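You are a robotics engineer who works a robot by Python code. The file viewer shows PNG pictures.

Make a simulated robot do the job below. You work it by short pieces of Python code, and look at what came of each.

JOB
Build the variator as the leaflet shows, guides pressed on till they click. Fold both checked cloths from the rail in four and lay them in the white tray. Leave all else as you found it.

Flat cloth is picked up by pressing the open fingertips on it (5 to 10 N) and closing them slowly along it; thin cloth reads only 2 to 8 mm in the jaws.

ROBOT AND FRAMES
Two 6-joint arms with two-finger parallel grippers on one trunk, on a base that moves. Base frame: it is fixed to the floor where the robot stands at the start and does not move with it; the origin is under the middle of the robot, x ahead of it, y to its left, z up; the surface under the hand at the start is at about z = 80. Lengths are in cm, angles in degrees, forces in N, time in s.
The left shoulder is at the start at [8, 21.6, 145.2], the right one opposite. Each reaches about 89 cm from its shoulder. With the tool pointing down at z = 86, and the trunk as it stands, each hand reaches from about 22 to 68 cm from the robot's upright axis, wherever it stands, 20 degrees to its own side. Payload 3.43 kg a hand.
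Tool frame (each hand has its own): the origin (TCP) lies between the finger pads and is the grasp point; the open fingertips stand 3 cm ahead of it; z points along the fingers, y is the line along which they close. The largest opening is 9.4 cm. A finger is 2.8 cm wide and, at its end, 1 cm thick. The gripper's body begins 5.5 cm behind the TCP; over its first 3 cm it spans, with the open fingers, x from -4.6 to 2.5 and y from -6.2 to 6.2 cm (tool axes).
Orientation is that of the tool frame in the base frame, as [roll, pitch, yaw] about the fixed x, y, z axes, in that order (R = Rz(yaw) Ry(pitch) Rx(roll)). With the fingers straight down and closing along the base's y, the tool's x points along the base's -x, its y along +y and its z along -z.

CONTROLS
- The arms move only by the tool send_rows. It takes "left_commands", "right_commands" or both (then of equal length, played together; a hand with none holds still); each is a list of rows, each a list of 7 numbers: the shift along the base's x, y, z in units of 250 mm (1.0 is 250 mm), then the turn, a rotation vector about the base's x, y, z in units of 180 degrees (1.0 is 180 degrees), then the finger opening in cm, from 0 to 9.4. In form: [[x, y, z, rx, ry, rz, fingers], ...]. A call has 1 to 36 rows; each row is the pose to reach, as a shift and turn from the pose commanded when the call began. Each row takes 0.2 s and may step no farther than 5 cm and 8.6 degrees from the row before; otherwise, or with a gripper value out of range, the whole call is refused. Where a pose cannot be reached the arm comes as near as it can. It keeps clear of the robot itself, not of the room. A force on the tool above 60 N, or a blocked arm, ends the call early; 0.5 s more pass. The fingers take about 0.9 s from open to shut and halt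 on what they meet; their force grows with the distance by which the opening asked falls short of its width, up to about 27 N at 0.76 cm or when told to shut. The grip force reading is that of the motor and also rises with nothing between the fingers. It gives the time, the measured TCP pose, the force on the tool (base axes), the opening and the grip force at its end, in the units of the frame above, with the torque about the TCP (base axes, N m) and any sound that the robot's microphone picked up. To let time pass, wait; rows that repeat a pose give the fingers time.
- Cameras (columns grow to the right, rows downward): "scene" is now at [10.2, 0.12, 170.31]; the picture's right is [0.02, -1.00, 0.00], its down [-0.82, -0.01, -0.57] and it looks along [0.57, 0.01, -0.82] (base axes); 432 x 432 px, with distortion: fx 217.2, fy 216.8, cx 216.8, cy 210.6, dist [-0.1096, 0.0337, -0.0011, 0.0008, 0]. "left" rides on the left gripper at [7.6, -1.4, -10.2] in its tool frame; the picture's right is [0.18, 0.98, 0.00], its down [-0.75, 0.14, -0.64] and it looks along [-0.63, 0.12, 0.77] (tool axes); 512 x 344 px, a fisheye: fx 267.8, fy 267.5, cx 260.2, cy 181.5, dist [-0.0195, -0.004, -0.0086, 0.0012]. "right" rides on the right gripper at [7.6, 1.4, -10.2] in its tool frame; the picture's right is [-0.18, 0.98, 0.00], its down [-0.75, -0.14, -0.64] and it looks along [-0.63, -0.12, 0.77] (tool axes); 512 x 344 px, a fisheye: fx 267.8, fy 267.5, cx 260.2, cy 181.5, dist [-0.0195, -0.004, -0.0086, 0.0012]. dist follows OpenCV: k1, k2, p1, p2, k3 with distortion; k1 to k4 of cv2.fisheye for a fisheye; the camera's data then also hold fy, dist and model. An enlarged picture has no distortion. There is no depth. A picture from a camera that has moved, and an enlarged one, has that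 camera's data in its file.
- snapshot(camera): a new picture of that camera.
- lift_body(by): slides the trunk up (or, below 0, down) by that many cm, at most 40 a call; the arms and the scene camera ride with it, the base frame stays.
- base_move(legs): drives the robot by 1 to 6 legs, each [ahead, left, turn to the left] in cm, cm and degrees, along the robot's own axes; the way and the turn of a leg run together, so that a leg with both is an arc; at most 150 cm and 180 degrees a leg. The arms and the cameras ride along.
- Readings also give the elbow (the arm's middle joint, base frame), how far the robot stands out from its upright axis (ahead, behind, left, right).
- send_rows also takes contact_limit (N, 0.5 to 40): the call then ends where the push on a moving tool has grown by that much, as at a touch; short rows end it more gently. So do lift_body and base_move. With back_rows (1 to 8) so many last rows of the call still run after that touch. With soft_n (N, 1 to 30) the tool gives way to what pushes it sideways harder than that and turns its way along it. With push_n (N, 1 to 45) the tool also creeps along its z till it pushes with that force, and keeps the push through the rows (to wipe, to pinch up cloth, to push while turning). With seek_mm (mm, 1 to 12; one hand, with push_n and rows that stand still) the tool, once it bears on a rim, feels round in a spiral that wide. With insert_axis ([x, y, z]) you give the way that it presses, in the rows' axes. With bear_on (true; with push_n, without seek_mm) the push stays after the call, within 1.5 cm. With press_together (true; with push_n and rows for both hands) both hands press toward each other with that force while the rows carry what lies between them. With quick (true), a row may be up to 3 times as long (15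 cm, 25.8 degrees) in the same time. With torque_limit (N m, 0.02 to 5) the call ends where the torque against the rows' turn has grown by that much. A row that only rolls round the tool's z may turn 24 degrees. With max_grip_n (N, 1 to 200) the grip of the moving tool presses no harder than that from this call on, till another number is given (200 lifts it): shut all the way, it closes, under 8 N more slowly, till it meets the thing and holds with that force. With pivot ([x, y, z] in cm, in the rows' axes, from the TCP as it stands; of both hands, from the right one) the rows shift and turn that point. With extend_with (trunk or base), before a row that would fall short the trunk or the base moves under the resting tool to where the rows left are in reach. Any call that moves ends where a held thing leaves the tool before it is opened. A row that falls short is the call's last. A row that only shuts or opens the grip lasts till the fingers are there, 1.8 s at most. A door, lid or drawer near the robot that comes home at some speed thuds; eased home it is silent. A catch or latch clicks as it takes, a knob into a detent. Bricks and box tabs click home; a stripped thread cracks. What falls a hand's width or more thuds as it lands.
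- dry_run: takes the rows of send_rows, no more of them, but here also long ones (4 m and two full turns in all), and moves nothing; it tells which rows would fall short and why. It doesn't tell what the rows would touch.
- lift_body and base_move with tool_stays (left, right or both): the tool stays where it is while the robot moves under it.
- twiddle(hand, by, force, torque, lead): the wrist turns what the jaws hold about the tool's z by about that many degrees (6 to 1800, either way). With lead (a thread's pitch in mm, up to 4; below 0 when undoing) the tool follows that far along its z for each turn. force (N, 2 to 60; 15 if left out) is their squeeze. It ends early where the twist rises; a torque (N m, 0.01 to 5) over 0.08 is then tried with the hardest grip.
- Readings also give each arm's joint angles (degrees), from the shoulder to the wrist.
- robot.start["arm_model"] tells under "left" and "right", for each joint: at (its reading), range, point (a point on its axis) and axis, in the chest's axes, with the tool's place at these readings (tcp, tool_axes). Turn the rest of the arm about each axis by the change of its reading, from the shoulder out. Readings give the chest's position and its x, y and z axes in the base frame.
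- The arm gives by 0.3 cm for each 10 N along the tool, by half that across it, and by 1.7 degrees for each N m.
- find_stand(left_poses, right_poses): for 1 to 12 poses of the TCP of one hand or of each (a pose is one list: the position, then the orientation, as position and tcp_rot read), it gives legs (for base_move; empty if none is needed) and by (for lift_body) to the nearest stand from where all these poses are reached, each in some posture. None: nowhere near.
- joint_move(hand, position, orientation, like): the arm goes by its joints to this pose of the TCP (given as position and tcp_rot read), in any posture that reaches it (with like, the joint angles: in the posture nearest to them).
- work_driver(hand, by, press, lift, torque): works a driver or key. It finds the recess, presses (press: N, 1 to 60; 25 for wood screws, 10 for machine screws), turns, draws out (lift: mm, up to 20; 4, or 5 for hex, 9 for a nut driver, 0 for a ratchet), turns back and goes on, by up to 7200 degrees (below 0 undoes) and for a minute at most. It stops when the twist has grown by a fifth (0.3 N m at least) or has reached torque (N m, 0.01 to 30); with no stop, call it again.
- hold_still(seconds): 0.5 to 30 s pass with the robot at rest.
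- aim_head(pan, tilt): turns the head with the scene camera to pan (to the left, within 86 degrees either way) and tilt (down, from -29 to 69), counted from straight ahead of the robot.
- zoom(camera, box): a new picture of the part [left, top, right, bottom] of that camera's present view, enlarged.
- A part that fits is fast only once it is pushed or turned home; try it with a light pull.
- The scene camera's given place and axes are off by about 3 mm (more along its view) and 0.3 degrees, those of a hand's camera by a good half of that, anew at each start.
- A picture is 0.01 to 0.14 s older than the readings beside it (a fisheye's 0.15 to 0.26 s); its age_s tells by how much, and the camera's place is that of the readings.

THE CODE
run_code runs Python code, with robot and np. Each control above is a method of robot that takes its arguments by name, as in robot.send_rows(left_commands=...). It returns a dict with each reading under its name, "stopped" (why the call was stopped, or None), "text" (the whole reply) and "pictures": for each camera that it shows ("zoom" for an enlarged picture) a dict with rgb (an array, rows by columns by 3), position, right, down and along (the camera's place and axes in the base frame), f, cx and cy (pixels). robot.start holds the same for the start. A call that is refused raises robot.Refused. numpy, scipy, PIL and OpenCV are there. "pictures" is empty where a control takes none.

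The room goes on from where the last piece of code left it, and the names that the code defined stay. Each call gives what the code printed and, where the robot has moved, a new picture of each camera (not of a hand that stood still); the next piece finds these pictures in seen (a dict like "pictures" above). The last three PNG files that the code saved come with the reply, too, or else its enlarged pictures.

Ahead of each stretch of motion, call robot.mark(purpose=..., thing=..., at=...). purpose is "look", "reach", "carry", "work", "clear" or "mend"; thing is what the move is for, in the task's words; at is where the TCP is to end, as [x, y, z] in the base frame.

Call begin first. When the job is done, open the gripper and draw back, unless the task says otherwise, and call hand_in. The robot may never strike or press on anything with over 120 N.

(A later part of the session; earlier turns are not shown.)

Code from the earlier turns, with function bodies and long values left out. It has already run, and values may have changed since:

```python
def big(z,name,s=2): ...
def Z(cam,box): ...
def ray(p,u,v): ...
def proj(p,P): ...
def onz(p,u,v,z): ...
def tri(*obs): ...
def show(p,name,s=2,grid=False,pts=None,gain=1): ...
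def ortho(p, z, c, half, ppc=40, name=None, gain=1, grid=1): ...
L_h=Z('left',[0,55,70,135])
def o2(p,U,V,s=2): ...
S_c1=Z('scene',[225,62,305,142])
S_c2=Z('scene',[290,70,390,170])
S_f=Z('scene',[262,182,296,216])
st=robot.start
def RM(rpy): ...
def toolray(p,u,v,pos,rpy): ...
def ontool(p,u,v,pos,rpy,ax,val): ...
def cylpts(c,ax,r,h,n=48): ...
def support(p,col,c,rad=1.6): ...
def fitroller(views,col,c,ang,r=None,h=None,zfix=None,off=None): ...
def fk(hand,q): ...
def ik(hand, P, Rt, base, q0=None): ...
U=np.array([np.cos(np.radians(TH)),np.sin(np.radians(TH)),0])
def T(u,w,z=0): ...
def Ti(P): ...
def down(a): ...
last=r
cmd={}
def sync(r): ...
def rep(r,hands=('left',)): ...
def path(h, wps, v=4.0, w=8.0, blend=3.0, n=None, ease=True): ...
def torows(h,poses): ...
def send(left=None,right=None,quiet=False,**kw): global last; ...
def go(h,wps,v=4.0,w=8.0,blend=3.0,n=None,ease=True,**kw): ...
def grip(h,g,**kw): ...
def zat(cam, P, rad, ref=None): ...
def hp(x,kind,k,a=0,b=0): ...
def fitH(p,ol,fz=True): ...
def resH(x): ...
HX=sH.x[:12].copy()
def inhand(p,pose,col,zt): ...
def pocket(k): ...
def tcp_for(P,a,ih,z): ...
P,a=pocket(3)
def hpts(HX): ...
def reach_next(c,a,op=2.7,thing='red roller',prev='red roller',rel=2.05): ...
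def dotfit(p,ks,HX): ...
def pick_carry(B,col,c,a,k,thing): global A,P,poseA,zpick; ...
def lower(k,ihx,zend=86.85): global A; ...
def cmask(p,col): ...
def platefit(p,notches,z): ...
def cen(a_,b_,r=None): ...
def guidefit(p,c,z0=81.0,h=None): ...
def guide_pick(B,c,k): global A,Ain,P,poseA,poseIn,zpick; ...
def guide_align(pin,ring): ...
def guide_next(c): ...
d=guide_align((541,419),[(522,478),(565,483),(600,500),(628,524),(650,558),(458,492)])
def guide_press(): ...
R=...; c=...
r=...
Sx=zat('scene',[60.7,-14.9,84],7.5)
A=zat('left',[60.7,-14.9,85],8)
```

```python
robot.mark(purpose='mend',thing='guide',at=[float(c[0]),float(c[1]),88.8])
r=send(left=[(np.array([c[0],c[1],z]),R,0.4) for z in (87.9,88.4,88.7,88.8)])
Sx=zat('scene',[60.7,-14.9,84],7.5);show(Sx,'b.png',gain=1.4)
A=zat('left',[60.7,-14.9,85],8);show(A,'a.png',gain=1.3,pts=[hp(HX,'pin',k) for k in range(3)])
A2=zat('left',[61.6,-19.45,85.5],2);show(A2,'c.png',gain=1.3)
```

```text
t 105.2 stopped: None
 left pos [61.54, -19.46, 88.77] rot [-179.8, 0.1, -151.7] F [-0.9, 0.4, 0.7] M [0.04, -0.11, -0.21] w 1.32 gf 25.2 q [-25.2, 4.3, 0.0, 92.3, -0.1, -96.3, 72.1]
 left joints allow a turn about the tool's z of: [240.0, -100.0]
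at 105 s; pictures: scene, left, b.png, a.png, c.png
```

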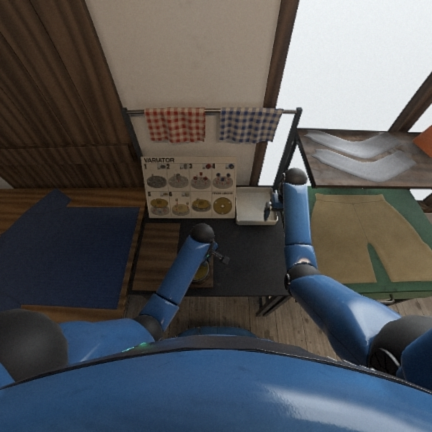

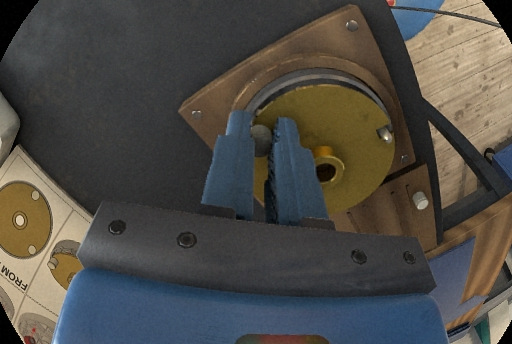

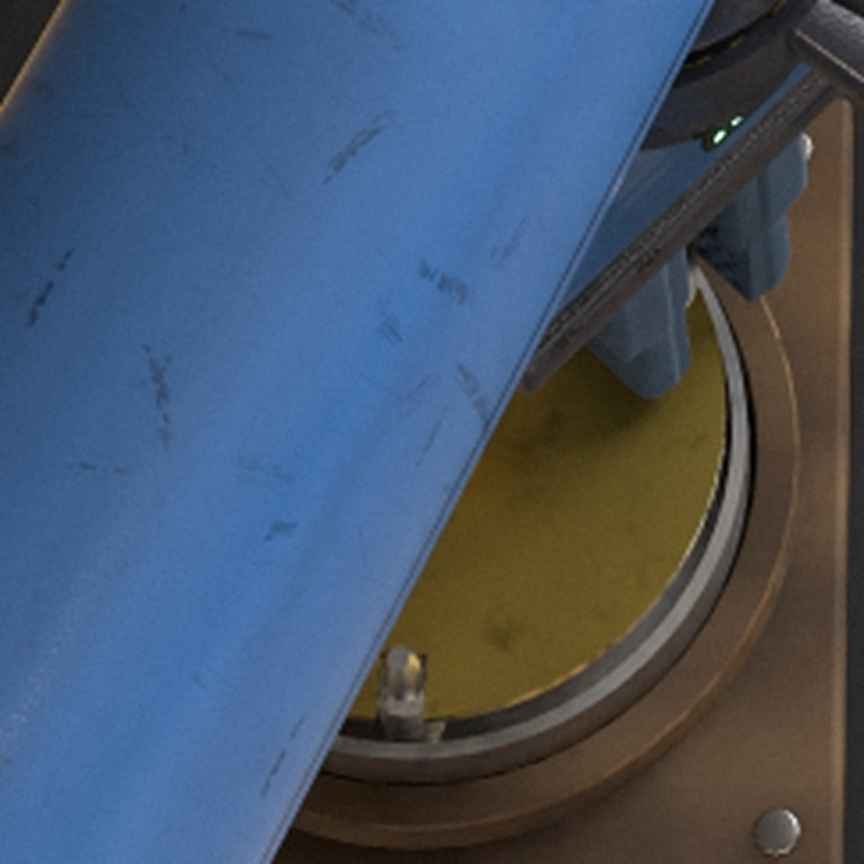

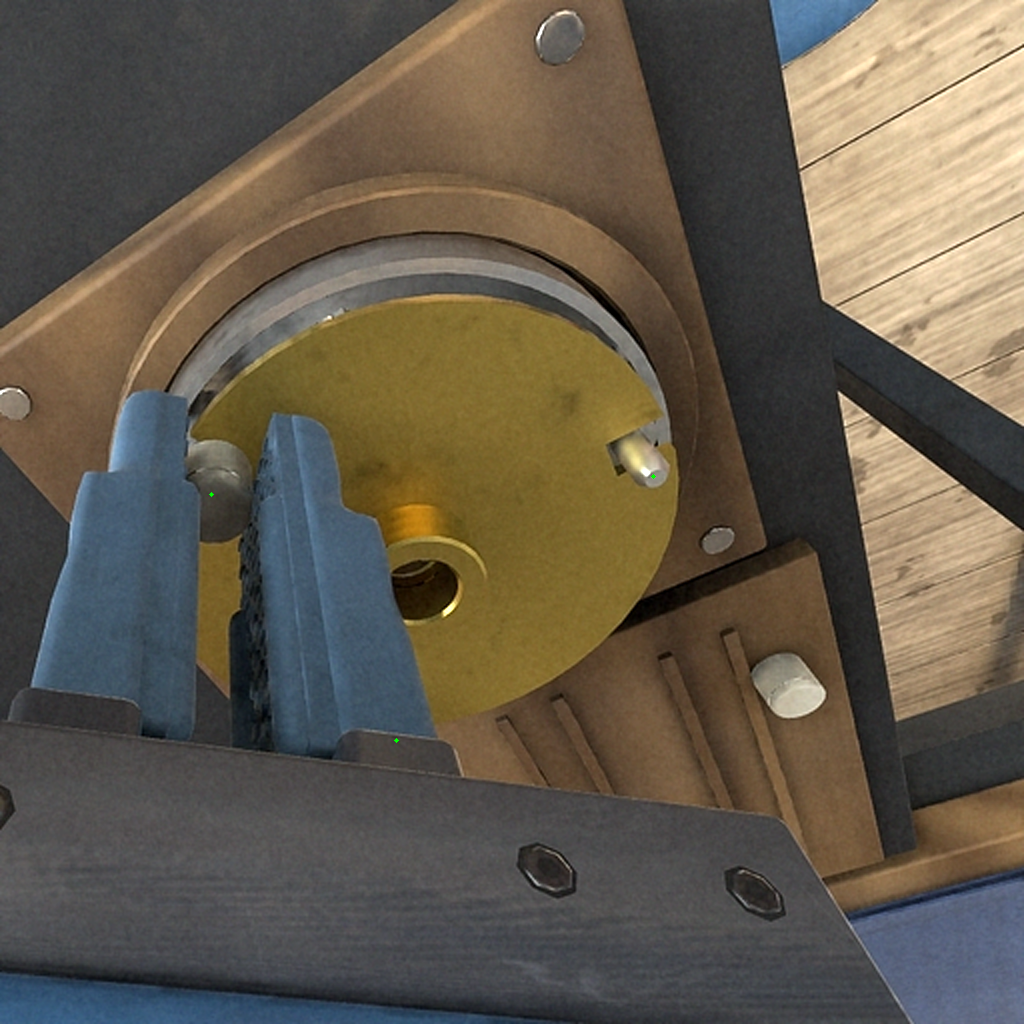

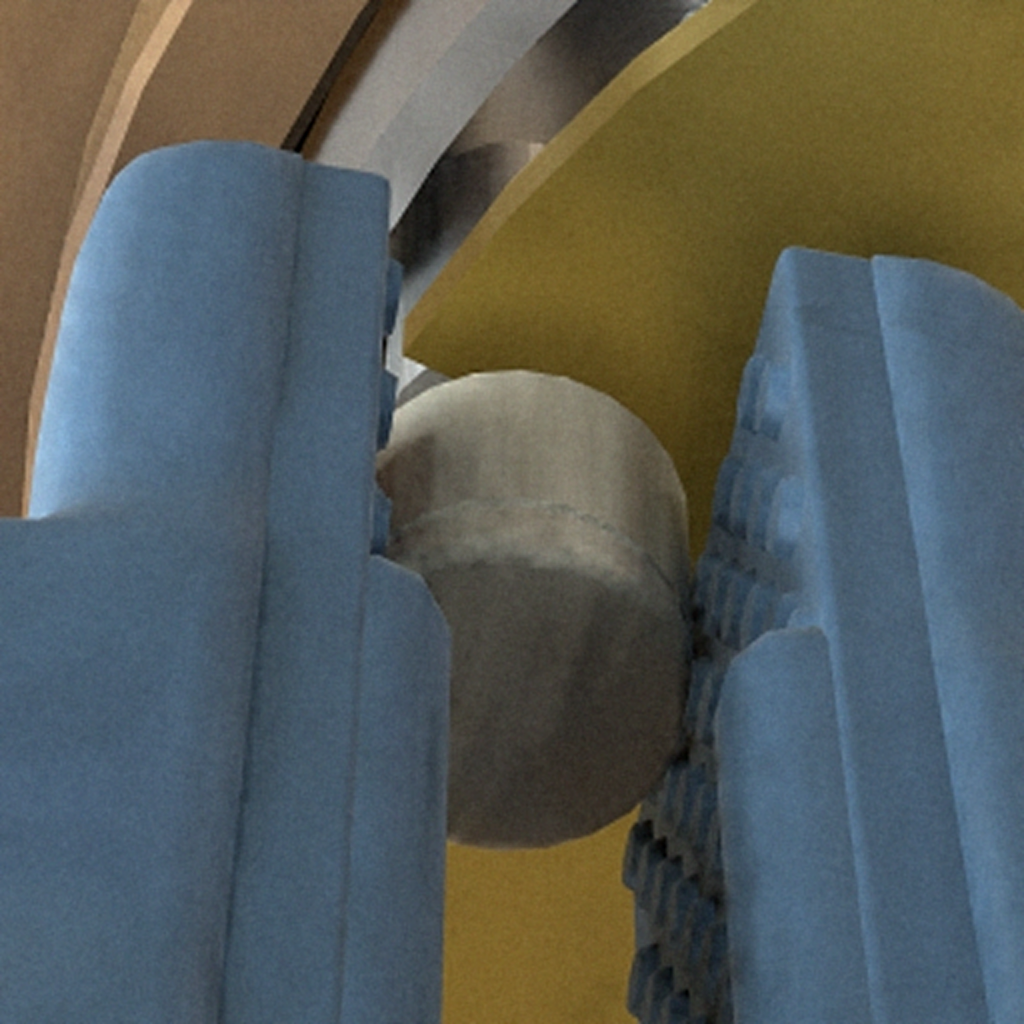

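```python
inw=np.array([-0.19,0.98,0])
robot.mark(purpose='work',thing='guide',at=[float(c[0]),float(c[1]),88.5])
r=send(left=[(np.array([c[0],c[1],z])+inw*s,R,0.4) for z,s in ((88.6,.12),(88.35,.25),(88.1,.38),(87.85,.48),(87.65,.55))])
Sx=zat('scene',[60.7,-14.9,84],7.5);show(Sx,'b.png',gain=1.4)
```

```text
t 106.6 stopped: None
 left pos [61.54, -19.37, 88.45] rot [-179.0, 0.2, -151.8] F [-1.2, -6.2, 17.2] M [-0.12, -0.09, -0.23] w 1.32 gf 24.7 q [-24.8, 3.8, 0.0, 92.2, 0.2, -95.0, 71.6]
 left joints allow a turn about the tool's z of: [240.0, -100.0]
 heard: snap
at 107 s; pictures: scene, left, b.png
```

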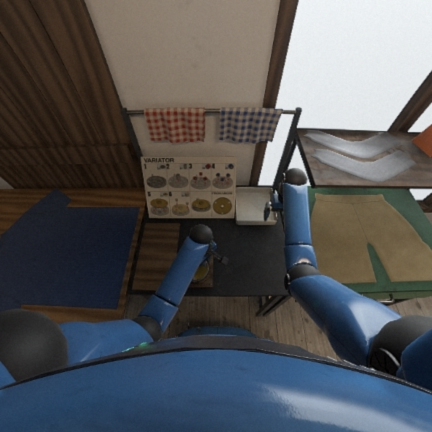

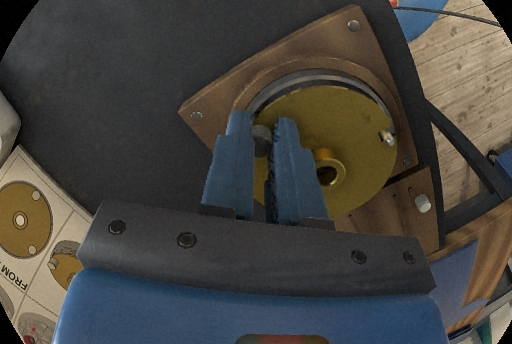

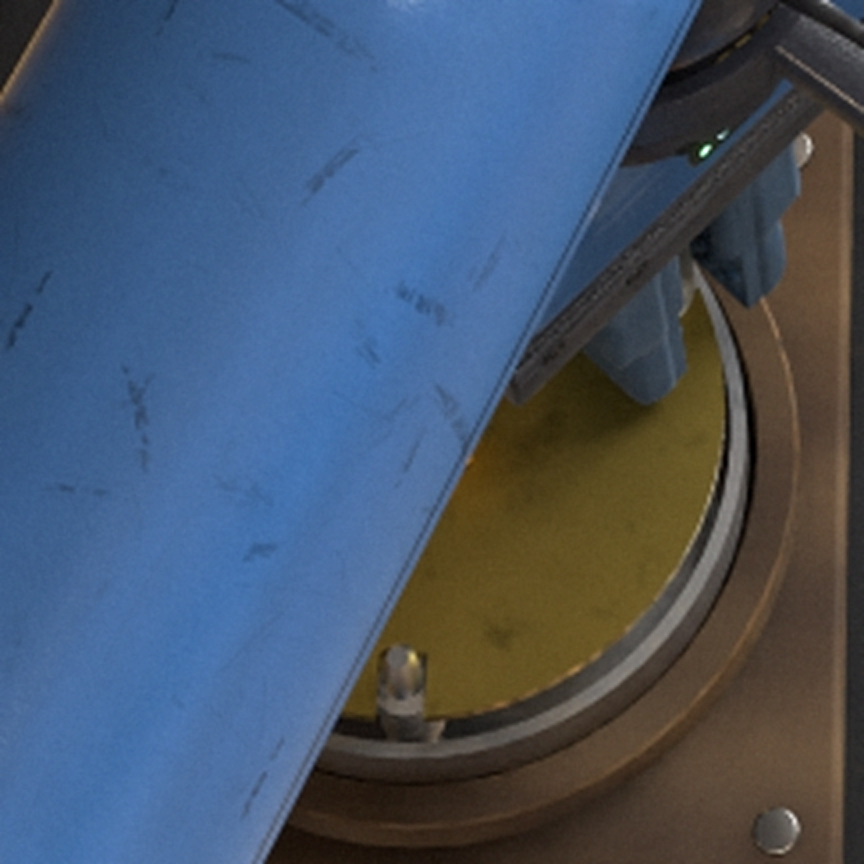

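```python
r=send(left=[(np.array([c[0],c[1],z])+inw*s,R,0.4) for z,s in ((88.1,.35),(88.5,.15),(88.78,.05))])
print('holds' if r['left_ft_force'][2]<-1 else 'check')
A2=zat('left',[61.6,-19.45,85.5],2);show(A2,'c.png',gain=1.3)
```

```text
t 107.6 stopped: None
 left pos [61.53, -19.3, 88.63] rot [-179.7, 0.1, -151.7] F [-1.2, 0.9, -2.9] M [-0.15, -0.22, -0.22] w 1.32 gf 25.1 q [-25.1, 4.1, 0.0, 92.3, 0.0, -96.0, 71.9]
 left joints allow a turn about the tool's z of: [240.0, -100.0]
holds
at 108 s; pictures: scene, c.png
```

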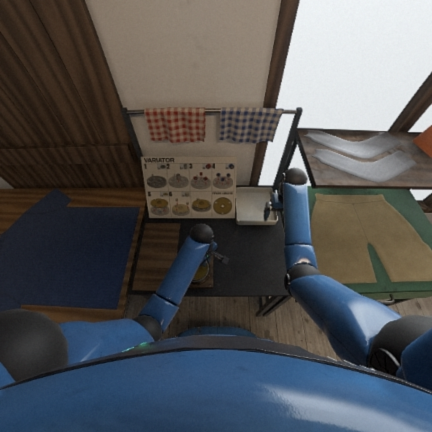

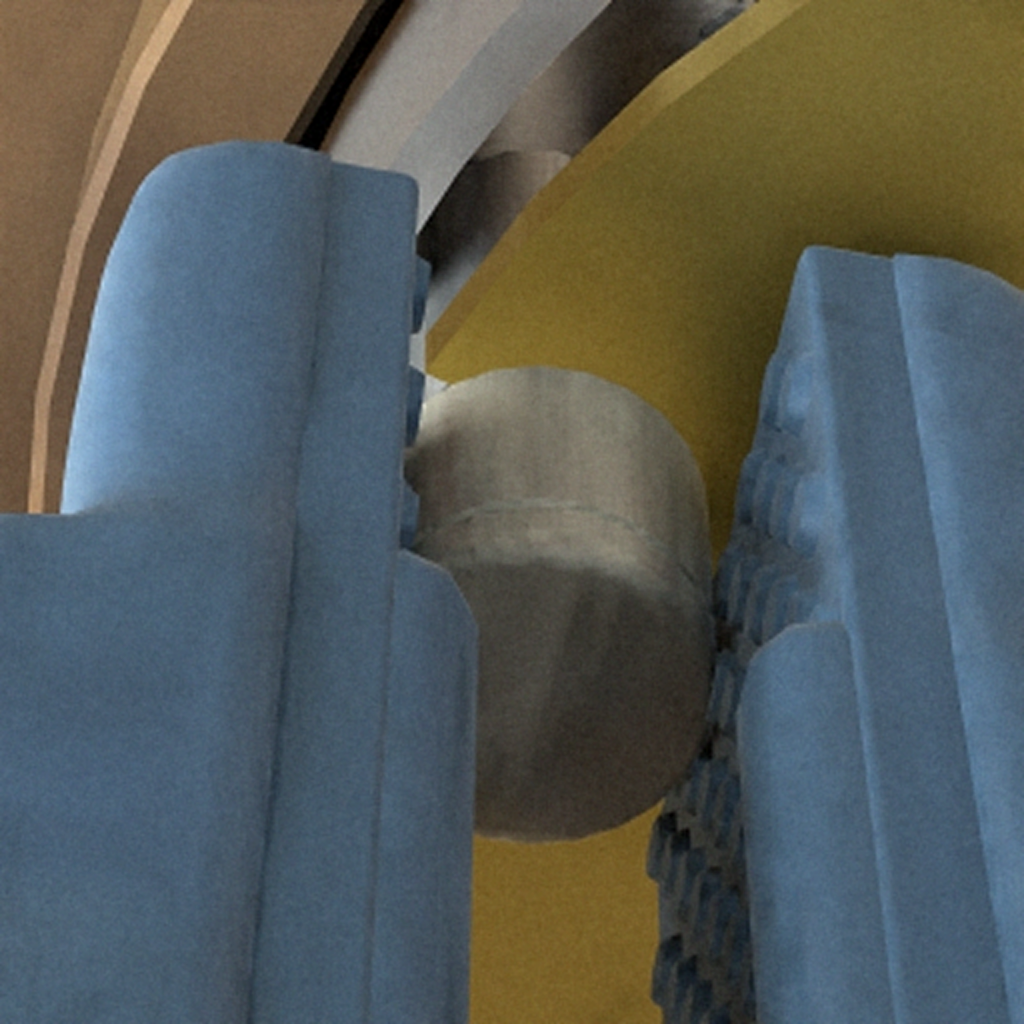

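```python
guide_next([58.28,-0.55])
B=zat('left',[58.28,-.55,82],3.0);Sx=zat('scene',[60.7,-14.9,84],7.5);show(Sx,'b.png',gain=1.4)
HX[:3]=[60.74,-14.95,-168.3]
guide_pick(B,[58.28,-.55],0)
show(A,'a.png',pts=[P],gain=1.3)
```

```text
t 111.9 stopped: None
 left pos [58.26, -0.59, 87.23] rot [180.0, 0.1, -151.3] F [-0.3, 1.1, 1.3] M [-0.04, 0.08, 0.08] w 2.5 gf 0.0 q [1.0, -15.7, 0.0, 109.5, -0.1, -93.7, 46.3]
 left joints allow a turn about the tool's z of: [210.0, -120.0]
guide [58.28 -0.56  0.71  1.26] 0.0017186645437425314
t 113.7 stopped: None
 left pos [58.23, -0.58, 84.65] rot [180.0, 0.1, -151.2] F [-0.3, -1.1, 1.5] M [0.24, 0.02, -0.06] w 1.3 gf 24.0 q [1.0, -15.5, 0.0, 104.7, -0.1, -89.1, 46.4]
 left joints allow a turn about the tool's z of: [210.0, -120.0]
t 115.9 stopped: None
 left pos [56.3, -13.58, 91.48] rot [180.0, 0.1, -151.2] F [-1.3, 0.5, 0.2] M [0.02, -0.15, -0.01] w 1.3 gf 24.2 q [-24.1, -7.7, 0.0, 110.1, -0.1, -102.4, 71.5]
 left joints allow a turn about the tool's z of: [240.0, -100.0]
at 116 s; pictures: scene, left, b.png, a.png
```

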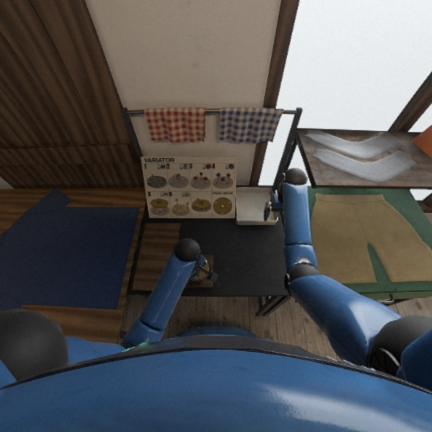

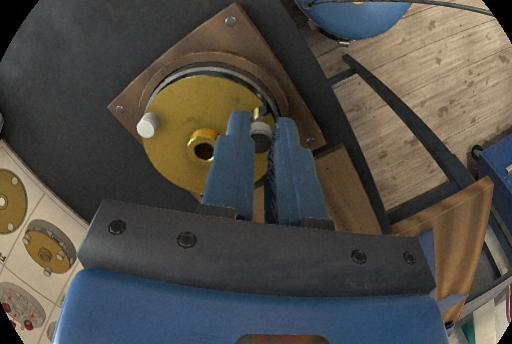

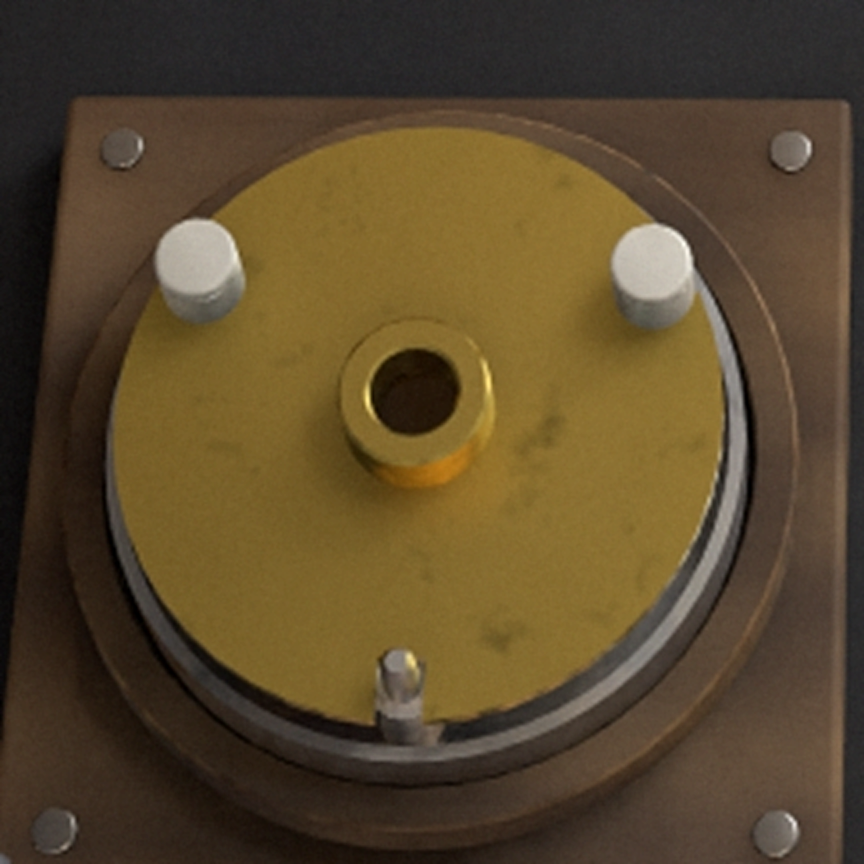

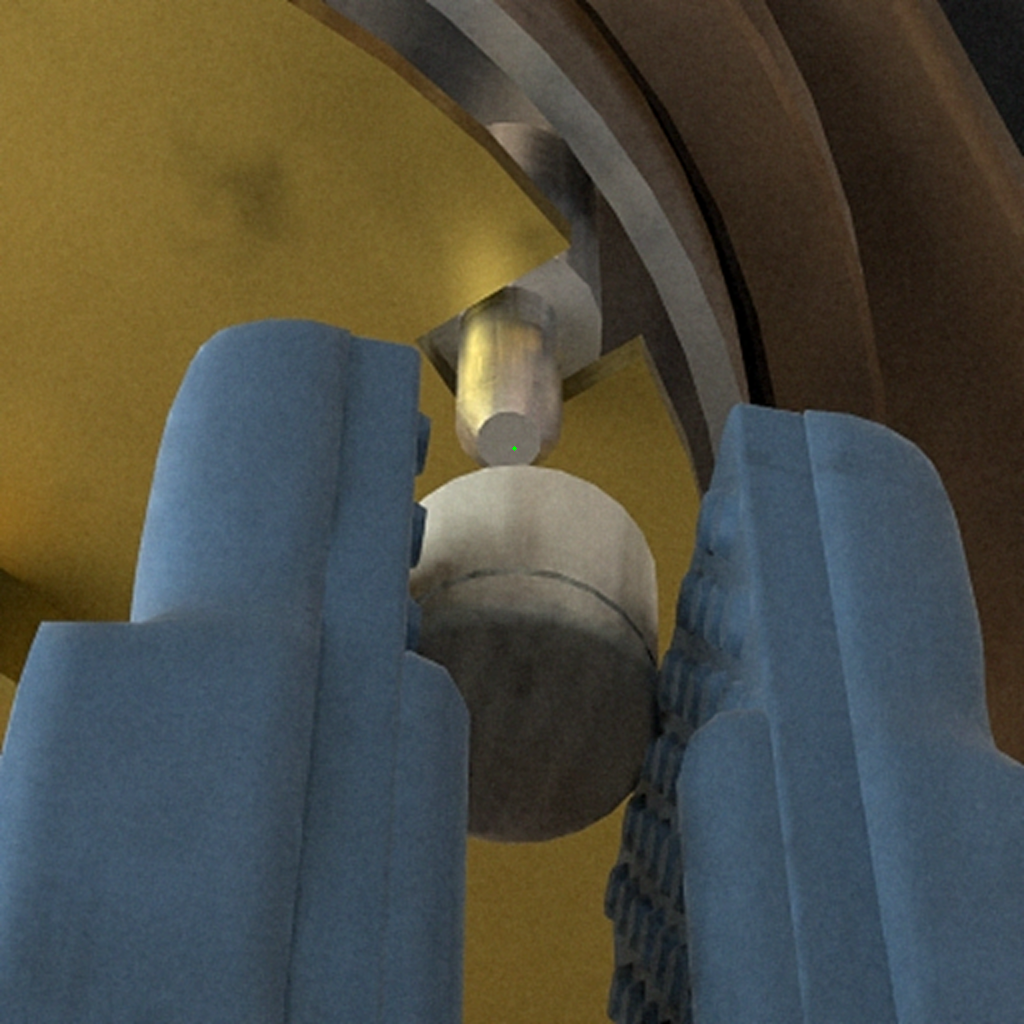

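```python
cmd['left']['p']=cmd['left']['p']+[0,0,0.2]
d=guide_align((508,442),[(518,465),(560,470),(597,488),(626,514),(648,549),(450,482)])
c=cmd['left']['p']+d;R=cmd['left']['R']
r=go('left',[([c[0],c[1],90.2],None,None),([c[0],c[1],89.0],None,None)],v=0.5,blend=.3,contact_limit=8)
if r['left_position'][2]<89.25:
    inw=np.array([0.37,0.05,0])
    robot.mark(purpose='work',thing='guide',at=[float(c[0]),float(c[1]),88.7])
    r=send(left=[(np.array([c[0],c[1],z])+inw*s,R,0.4) for z,s in ((88.8,.25),(88.55,.5),(88.3,.7),(88.05,.88),(87.85,1))])
    if 'snap' in r['text']:
        r=send(left=[(np.array([c[0],c[1],z])+inw*s,R,0.4) for z,s in ((88.3,.65),(88.7,.3),(88.98,.12))])
Sx=zat('scene',[60.7,-14.9,84],7.5);show(Sx,'b.png',gain=1.4)
A=zat('left',P,3.5);show(A,'a.png',gain=1.3)
```

```text
guide in tool [-0.05 -0.01  3.65] [ 0.    0.01 -0.   -0.01  0.   -0.  ] pin [ 56.42 -13.57  86.1 ] corr [ 0.08 -0.01]
t 117.6 stopped: None
 left pos [56.43, -13.59, 89.02] rot [180.0, 0.1, -151.2] F [0.1, 0.7, 1.7] M [-0.05, 0.13, -0.1] w 1.28 gf 23.7 q [-23.9, -7.8, 0.0, 105.7, -0.1, -97.9, 71.3]
 left joints allow a turn about the tool's z of: [240.0, -100.0]
t 119.0 stopped: None
 left pos [56.52, -13.53, 88.5] rot [179.8, 0.0, -151.3] F [-8.5, 2.8, 19.8] M [0.14, 0.14, -0.16] w 1.32 gf 24.4 q [-23.5, -7.4, 0.0, 104.2, 0.0, -97.1, 70.8]
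 left joints allow a turn about the tool's z of: [240.0, -100.0]
 heard: snap
t 119.9 stopped: None
 left pos [56.53, -13.6, 88.86] rot [179.9, 0.0, -151.2] F [1.0, -0.2, -2.2] M [0.11, 0.11, -0.18] w 1.3 gf 24.4 q [-23.9, -7.7, 0.0, 105.4, -0.1, -97.8, 71.2]
 left joints allow a turn about the tool's z of: [240.0, -100.0]
at 120 s; pictures: scene, left, b.png, a.png
```

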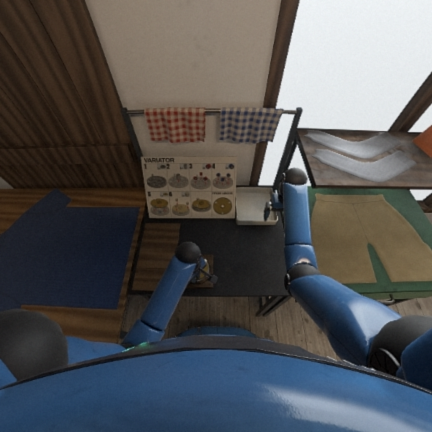

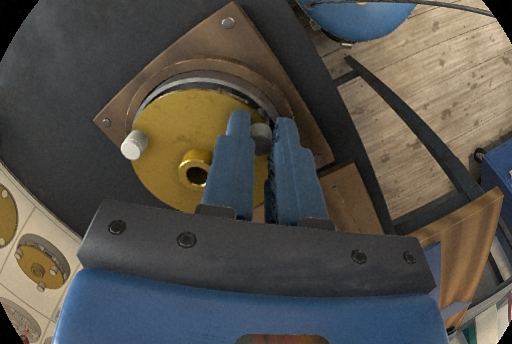

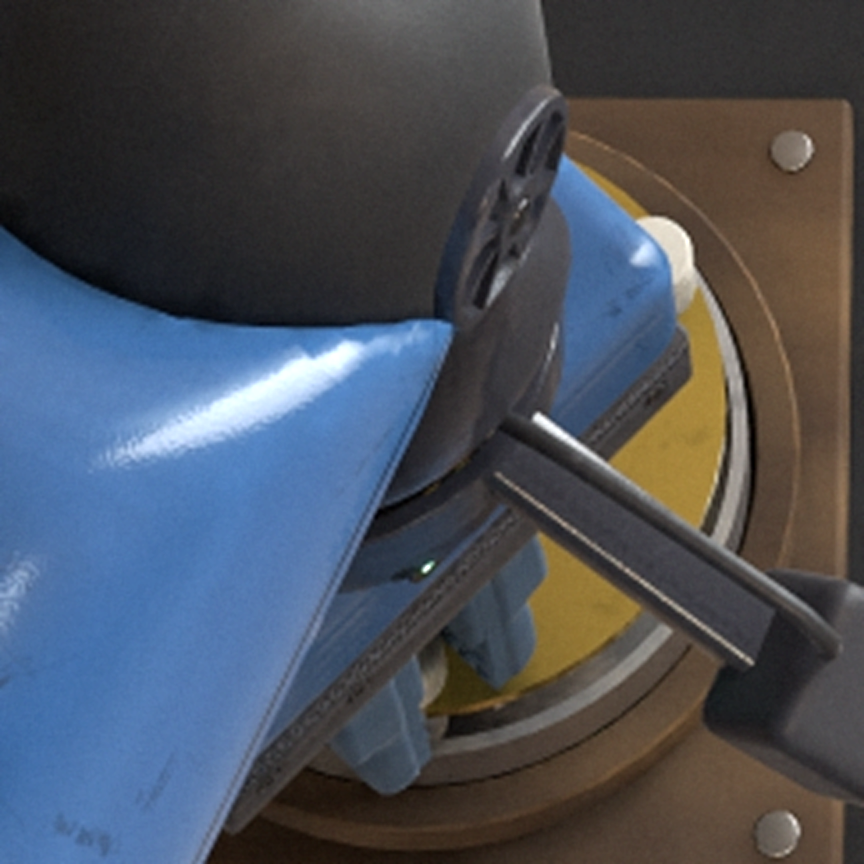

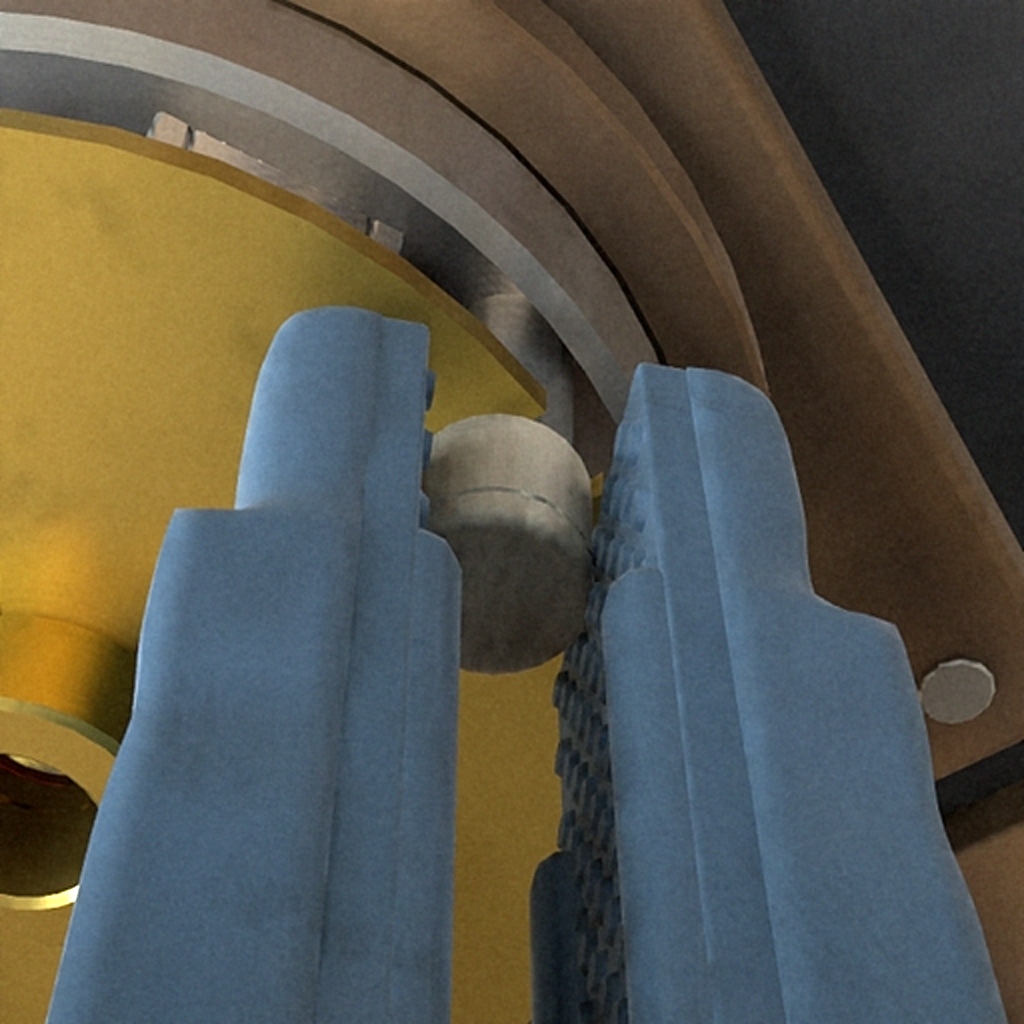

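```python
S3_c1=Z('scene',[120,85,210,175]); S3_c2=Z('scene',[210,85,310,185]); S3_t=Z('scene',[195,175,315,295])
show(S3_c1,'a.png',gain=1.3);show(S3_c2,'b.png',gain=1.3);show(S3_t,'c.png',gain=1.5)
```

```text
at 120 s; pictures: a.png, b.png, c.png
```

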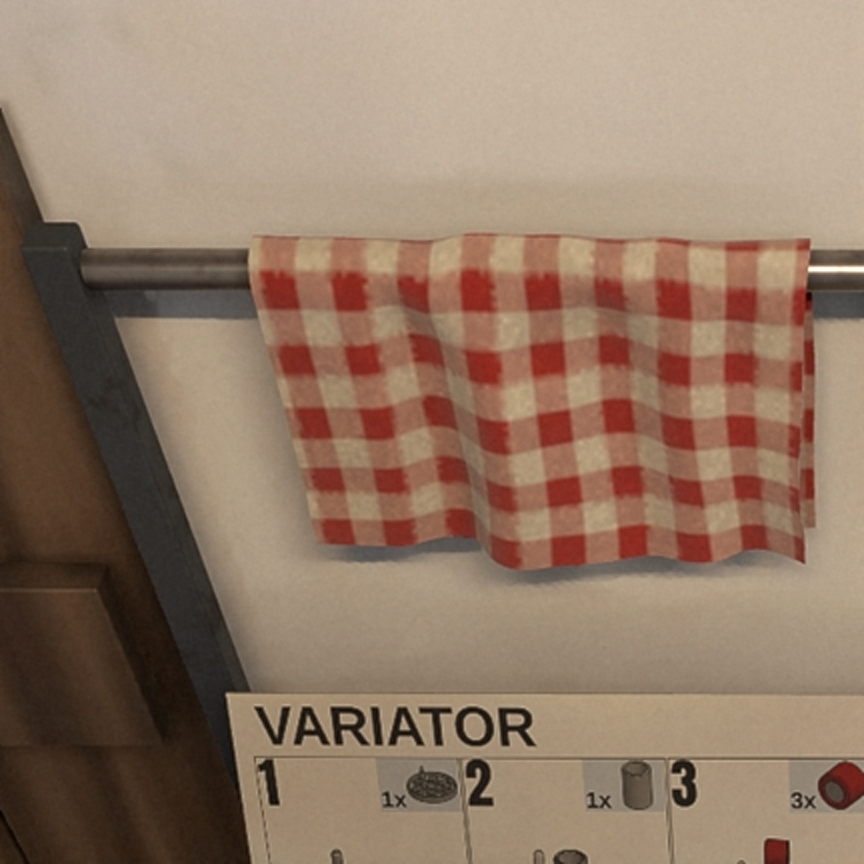

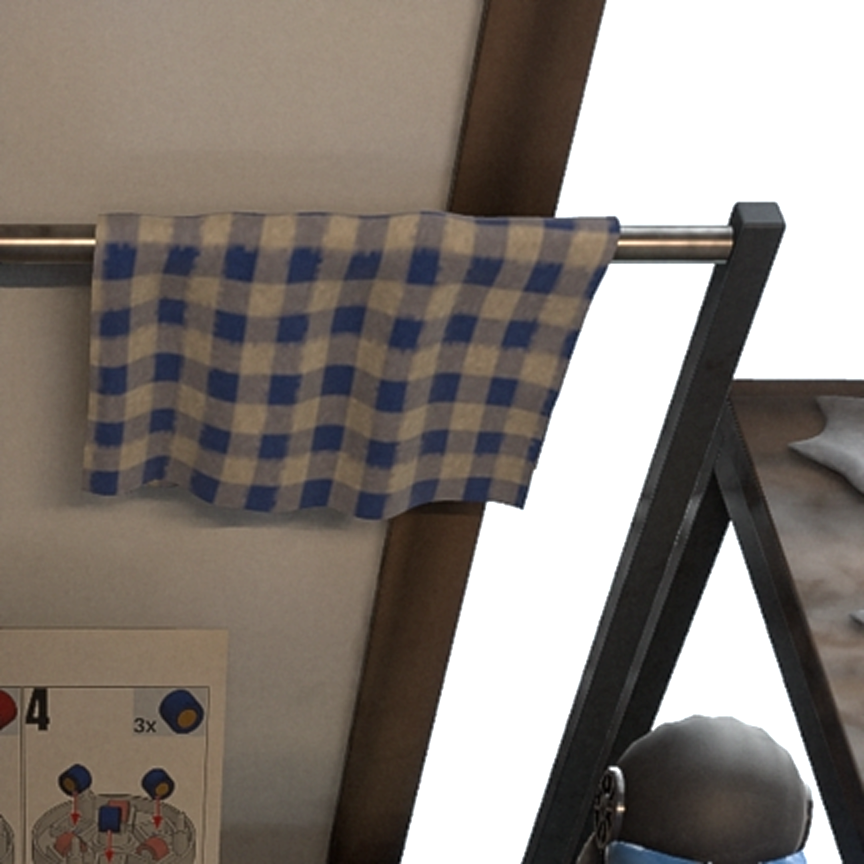

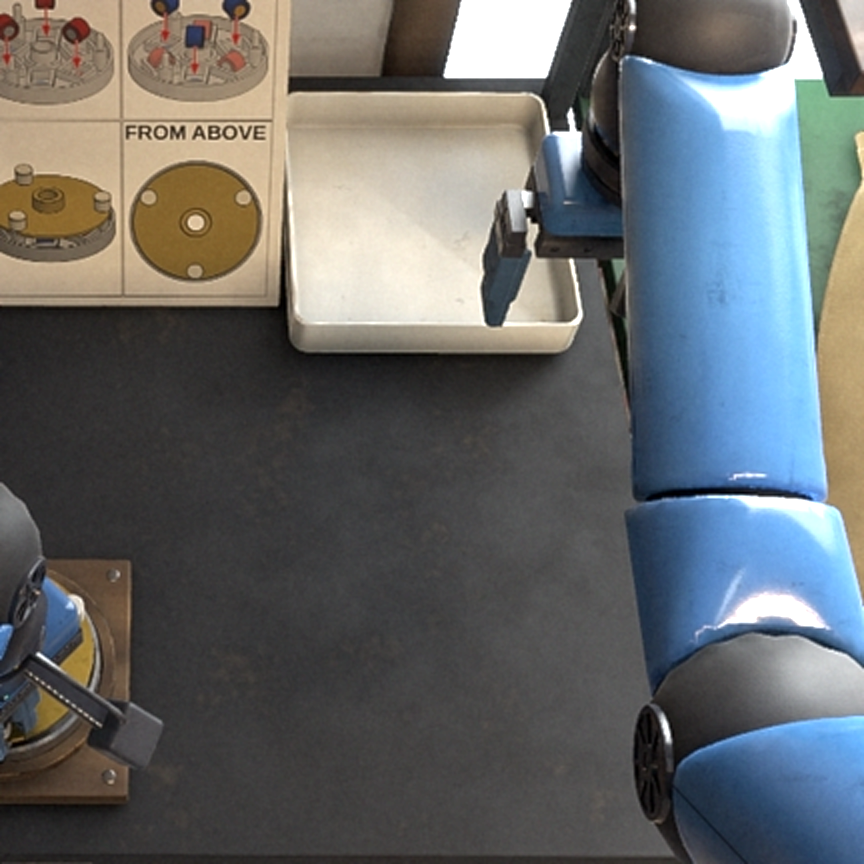

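```python
F={
'postL top FR':[o2(S_c1,76,185),o2(S3_c1,79,247)],
'postL top BL':[o2(S_c1,42,168),o2(S3_c1,27,225)],
'railL':[o2(S_c1,76,219),o2(S3_c1,83,269)],
'red TL':[o2(S_c1,243,209),o2(S3_c1,254,235)],
'red TR':[o2(S_c1,769,294),o2(S3_c1,809,239)],
'red BL':[o2(S_c1,184,529),o2(S3_c1,321,544)],
'red BR':[o2(S_c1,647,634),o2(S3_c1,805,563)],
'red BR back':[o2(S_c1,663,604),o2(S3_c1,817,528)],
'red sq1':[o2(S_c1,247,262),o2(S3_c1,281,290)],
'red sq8':[o2(S_c1,680,347),o2(S3_c1,738,301)],
'blue TL':[o2(S_c2,200,217),o2(S3_c2,99,213)],
'blue TR':[o2(S_c2,676,293),o2(S3_c2,618,217)],
'blue BL':[o2(S_c2,106,469),o2(S3_c2,82,491)],
'blue BR':[o2(S_c2,495,556),o2(S3_c2,524,509)],
'railR':[o2(S_c2,783,333),o2(S3_c2,731,245)],
'postR top FR':[o2(S_c2,839,321),o2(S3_c2,785,225)],
'leaf TL':[o2(S_c1,49,662),o2(S3_c1,226,692)],
'leaf TR':[o2(S_c2,186,618),o2(S3_c2,229,630)],
'shelf':[o2(S_c2,728,482),o2(S3_c2,733,381)],
}
for k,o in F.items():
    P_,e=tri(*o);print(k,Ti(P_),e)
for n,q,z in [('tray NL',(293,350),80),('tray NR',(575,351),80),('rim NL',(290,323),83.5),('rim NR',(582,321),83.5),('rim FL',(288,93),83.5),('rim FR',(541,93),83.5),('back',(400,78),80),('right',(630,400),80),('jig FR',(131,560),82),('jig NR',(128,795),82),('front',(400,856),80),('leaf BR',(281,307),80)]:
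    print(n,Ti(onz(*o2(S3_t,*q),z)))
print(Ti(last['robot x, y, heading'][:2]+[0]))
```

```text
postL top FR [106.36  30.55 127.66] [0.21, 0.21]
postL top BL [106.65  32.32 128.19] [0.02, 0.02]
railL [106.39  30.61 126.51] [0.031, 0.031]
red TL [106.43  23.27 127.95] [0.037, 0.037]
red TR [106.96   1.2  127.65] [0.014, 0.014]
red BL [106.01  24.26 113.66] [0.083, 0.083]
red BR [105.08   1.96 113.46] [0.005, 0.005]
red BR back [107.57   1.57 113.52] [0.057, 0.057]
red sq1 [105.81  22.65 126.09] [0.062, 0.062]
red sq8 [105.85   4.09 125.63] [0.058, 0.058]
blue TL [107.63  -4.75 127.38] [0.015, 0.015]
blue TR [107.55 -27.72 127.4 ] [0.006, 0.006]
blue BL [104.69  -4.27 114.78] [0.189, 0.189]
blue BR [105.47 -26.24 113.43] [0.042, 0.042]
railR [105.77 -32.48 127.17] [0.063, 0.063]
postR top FR [105.84 -34.48 128.06] [0.015, 0.015]
leaf TL [103.56  30.03 106.94] [0.015, 0.015]
leaf TR [103.92 -11.9  106.8 ] [0.045, 0.045]
shelf [111.81 -37.02 116.43] [0.065, 0.065]
tray NL [ 85.81 -12.98  80.  ]
tray NR [ 85.96 -32.58  80.  ]
rim NL [ 85.84 -12.52  83.5 ]
rim NR [ 86.23 -32.29  83.5 ]
rim FL [106.19 -13.16  83.5 ]
rim FR [106.41 -32.19  83.5 ]
back [110.83 -22.41  80.  ]
right [ 82.12 -35.76  80.  ]
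jig FR [69.3  -2.09 82.  ]
jig NR [55.06 -2.22 82.  ]
front [ 52.38 -17.74  80.  ]
leaf BR [ 89.34 -12.27  80.  ]
[21.81 -4.08  0.  ]
at 120 s; pictures: none, as the robot has not moved
```

```python
def vline(*ob):
    A_=[];b_=[]
    for o in ob:
        o_,d=ray(*o);n=np.array([-d[1],d[0]]);n/=np.linalg.norm(n);A_.append(n);b_.append(n@o_[:2])
    x=np.linalg.lstsq(np.array(A_),np.array(b_),rcond=None)[0];return Ti([*x,0]),np.array(A_)@x-b_
print('frame left',vline(o2(S_c2,645,0),o2(S_c2,520,255),o2(S_c2,195,863),o2(S3_c2,482,0),o2(S3_c2,447,210),o2(S3_c2,325,863)))
print('frame right',vline(o2(S_c2,778,0),o2(S_c2,615,280),o2(S_c2,455,555),o2(S3_c2,605,0),o2(S3_c2,555,215),o2(S3_c2,400,863)))
print('door edge',vline(o2(S_c1,44,0),o2(S_c1,41,160),o2(S3_c1,0,108),o2(S3_c1,42,220)))
# rail diameter
for p,a_,b_ in [(S3_c1,(160,249),(160,289)),(S3_c2,(670,226),(670,263))]:
    o_,d1=ray(*o2(p,*a_));_,d2=ray(*o2(p,*b_));t=(106.5-o_@U)/((d1+d2)@U/2);print('rail',Ti(o_+(d1+d2)/2*t),np.linalg.norm(d1-d2)*t)
# gripper body from the start picture
rp,rr=st['right_position'],st['right_tcp_rot']
for q in [(235,735),(255,658),(545,740),(105,735),(140,690)]: print(q,ontool(*o2(S_f,*q),rp,rr,0,2.4))
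Lz=robot.start['pictures']['left']
for q in [(80,265),(105,200),(420,237),(436,292)]: print(q,ontool(Lz,*q,st['left_position'],st['left_tcp_rot'],0,2.5))
show(L_h,'a.png');Sl=Z('scene',[130,270,310,350]);show(Sl,'b.png',gain=1.8)
```

```text
frame left (array([109.04, -20.33,   0.  ]), array([-0.22,  0.17,  0.02, -0.07,  0.09,  0.02]))
frame right (array([111.26, -25.9 ,   0.  ]), array([-0.02, -0.  ,  0.03, -0.01,  0.03, -0.02]))
door edge (array([111.13,  33.78,   0.  ]), array([-0.06,  0.06,  0.02, -0.02]))
rail [106.5   27.54 126.49] 1.4834944522759381
rail [106.5  -30.   126.75] 1.495182945313786
(235, 735) [ 2.4   4.86 -5.59]
(255, 658) [ 2.4   4.98 -7.58]
(545, 740) [ 2.4   0.25 -5.61]
(105, 735) [ 2.4   6.78 -5.53]
(140, 690) [ 2.4   6.49 -6.72]
(80, 265) [ 2.5  -4.56 -7.81]
(105, 200) [ 2.5  -4.73 -5.71]
(420, 237) [ 2.5   4.91 -5.66]
(436, 292) [ 2.5   4.64 -7.77]
at 120 s; pictures: a.png, b.png
```

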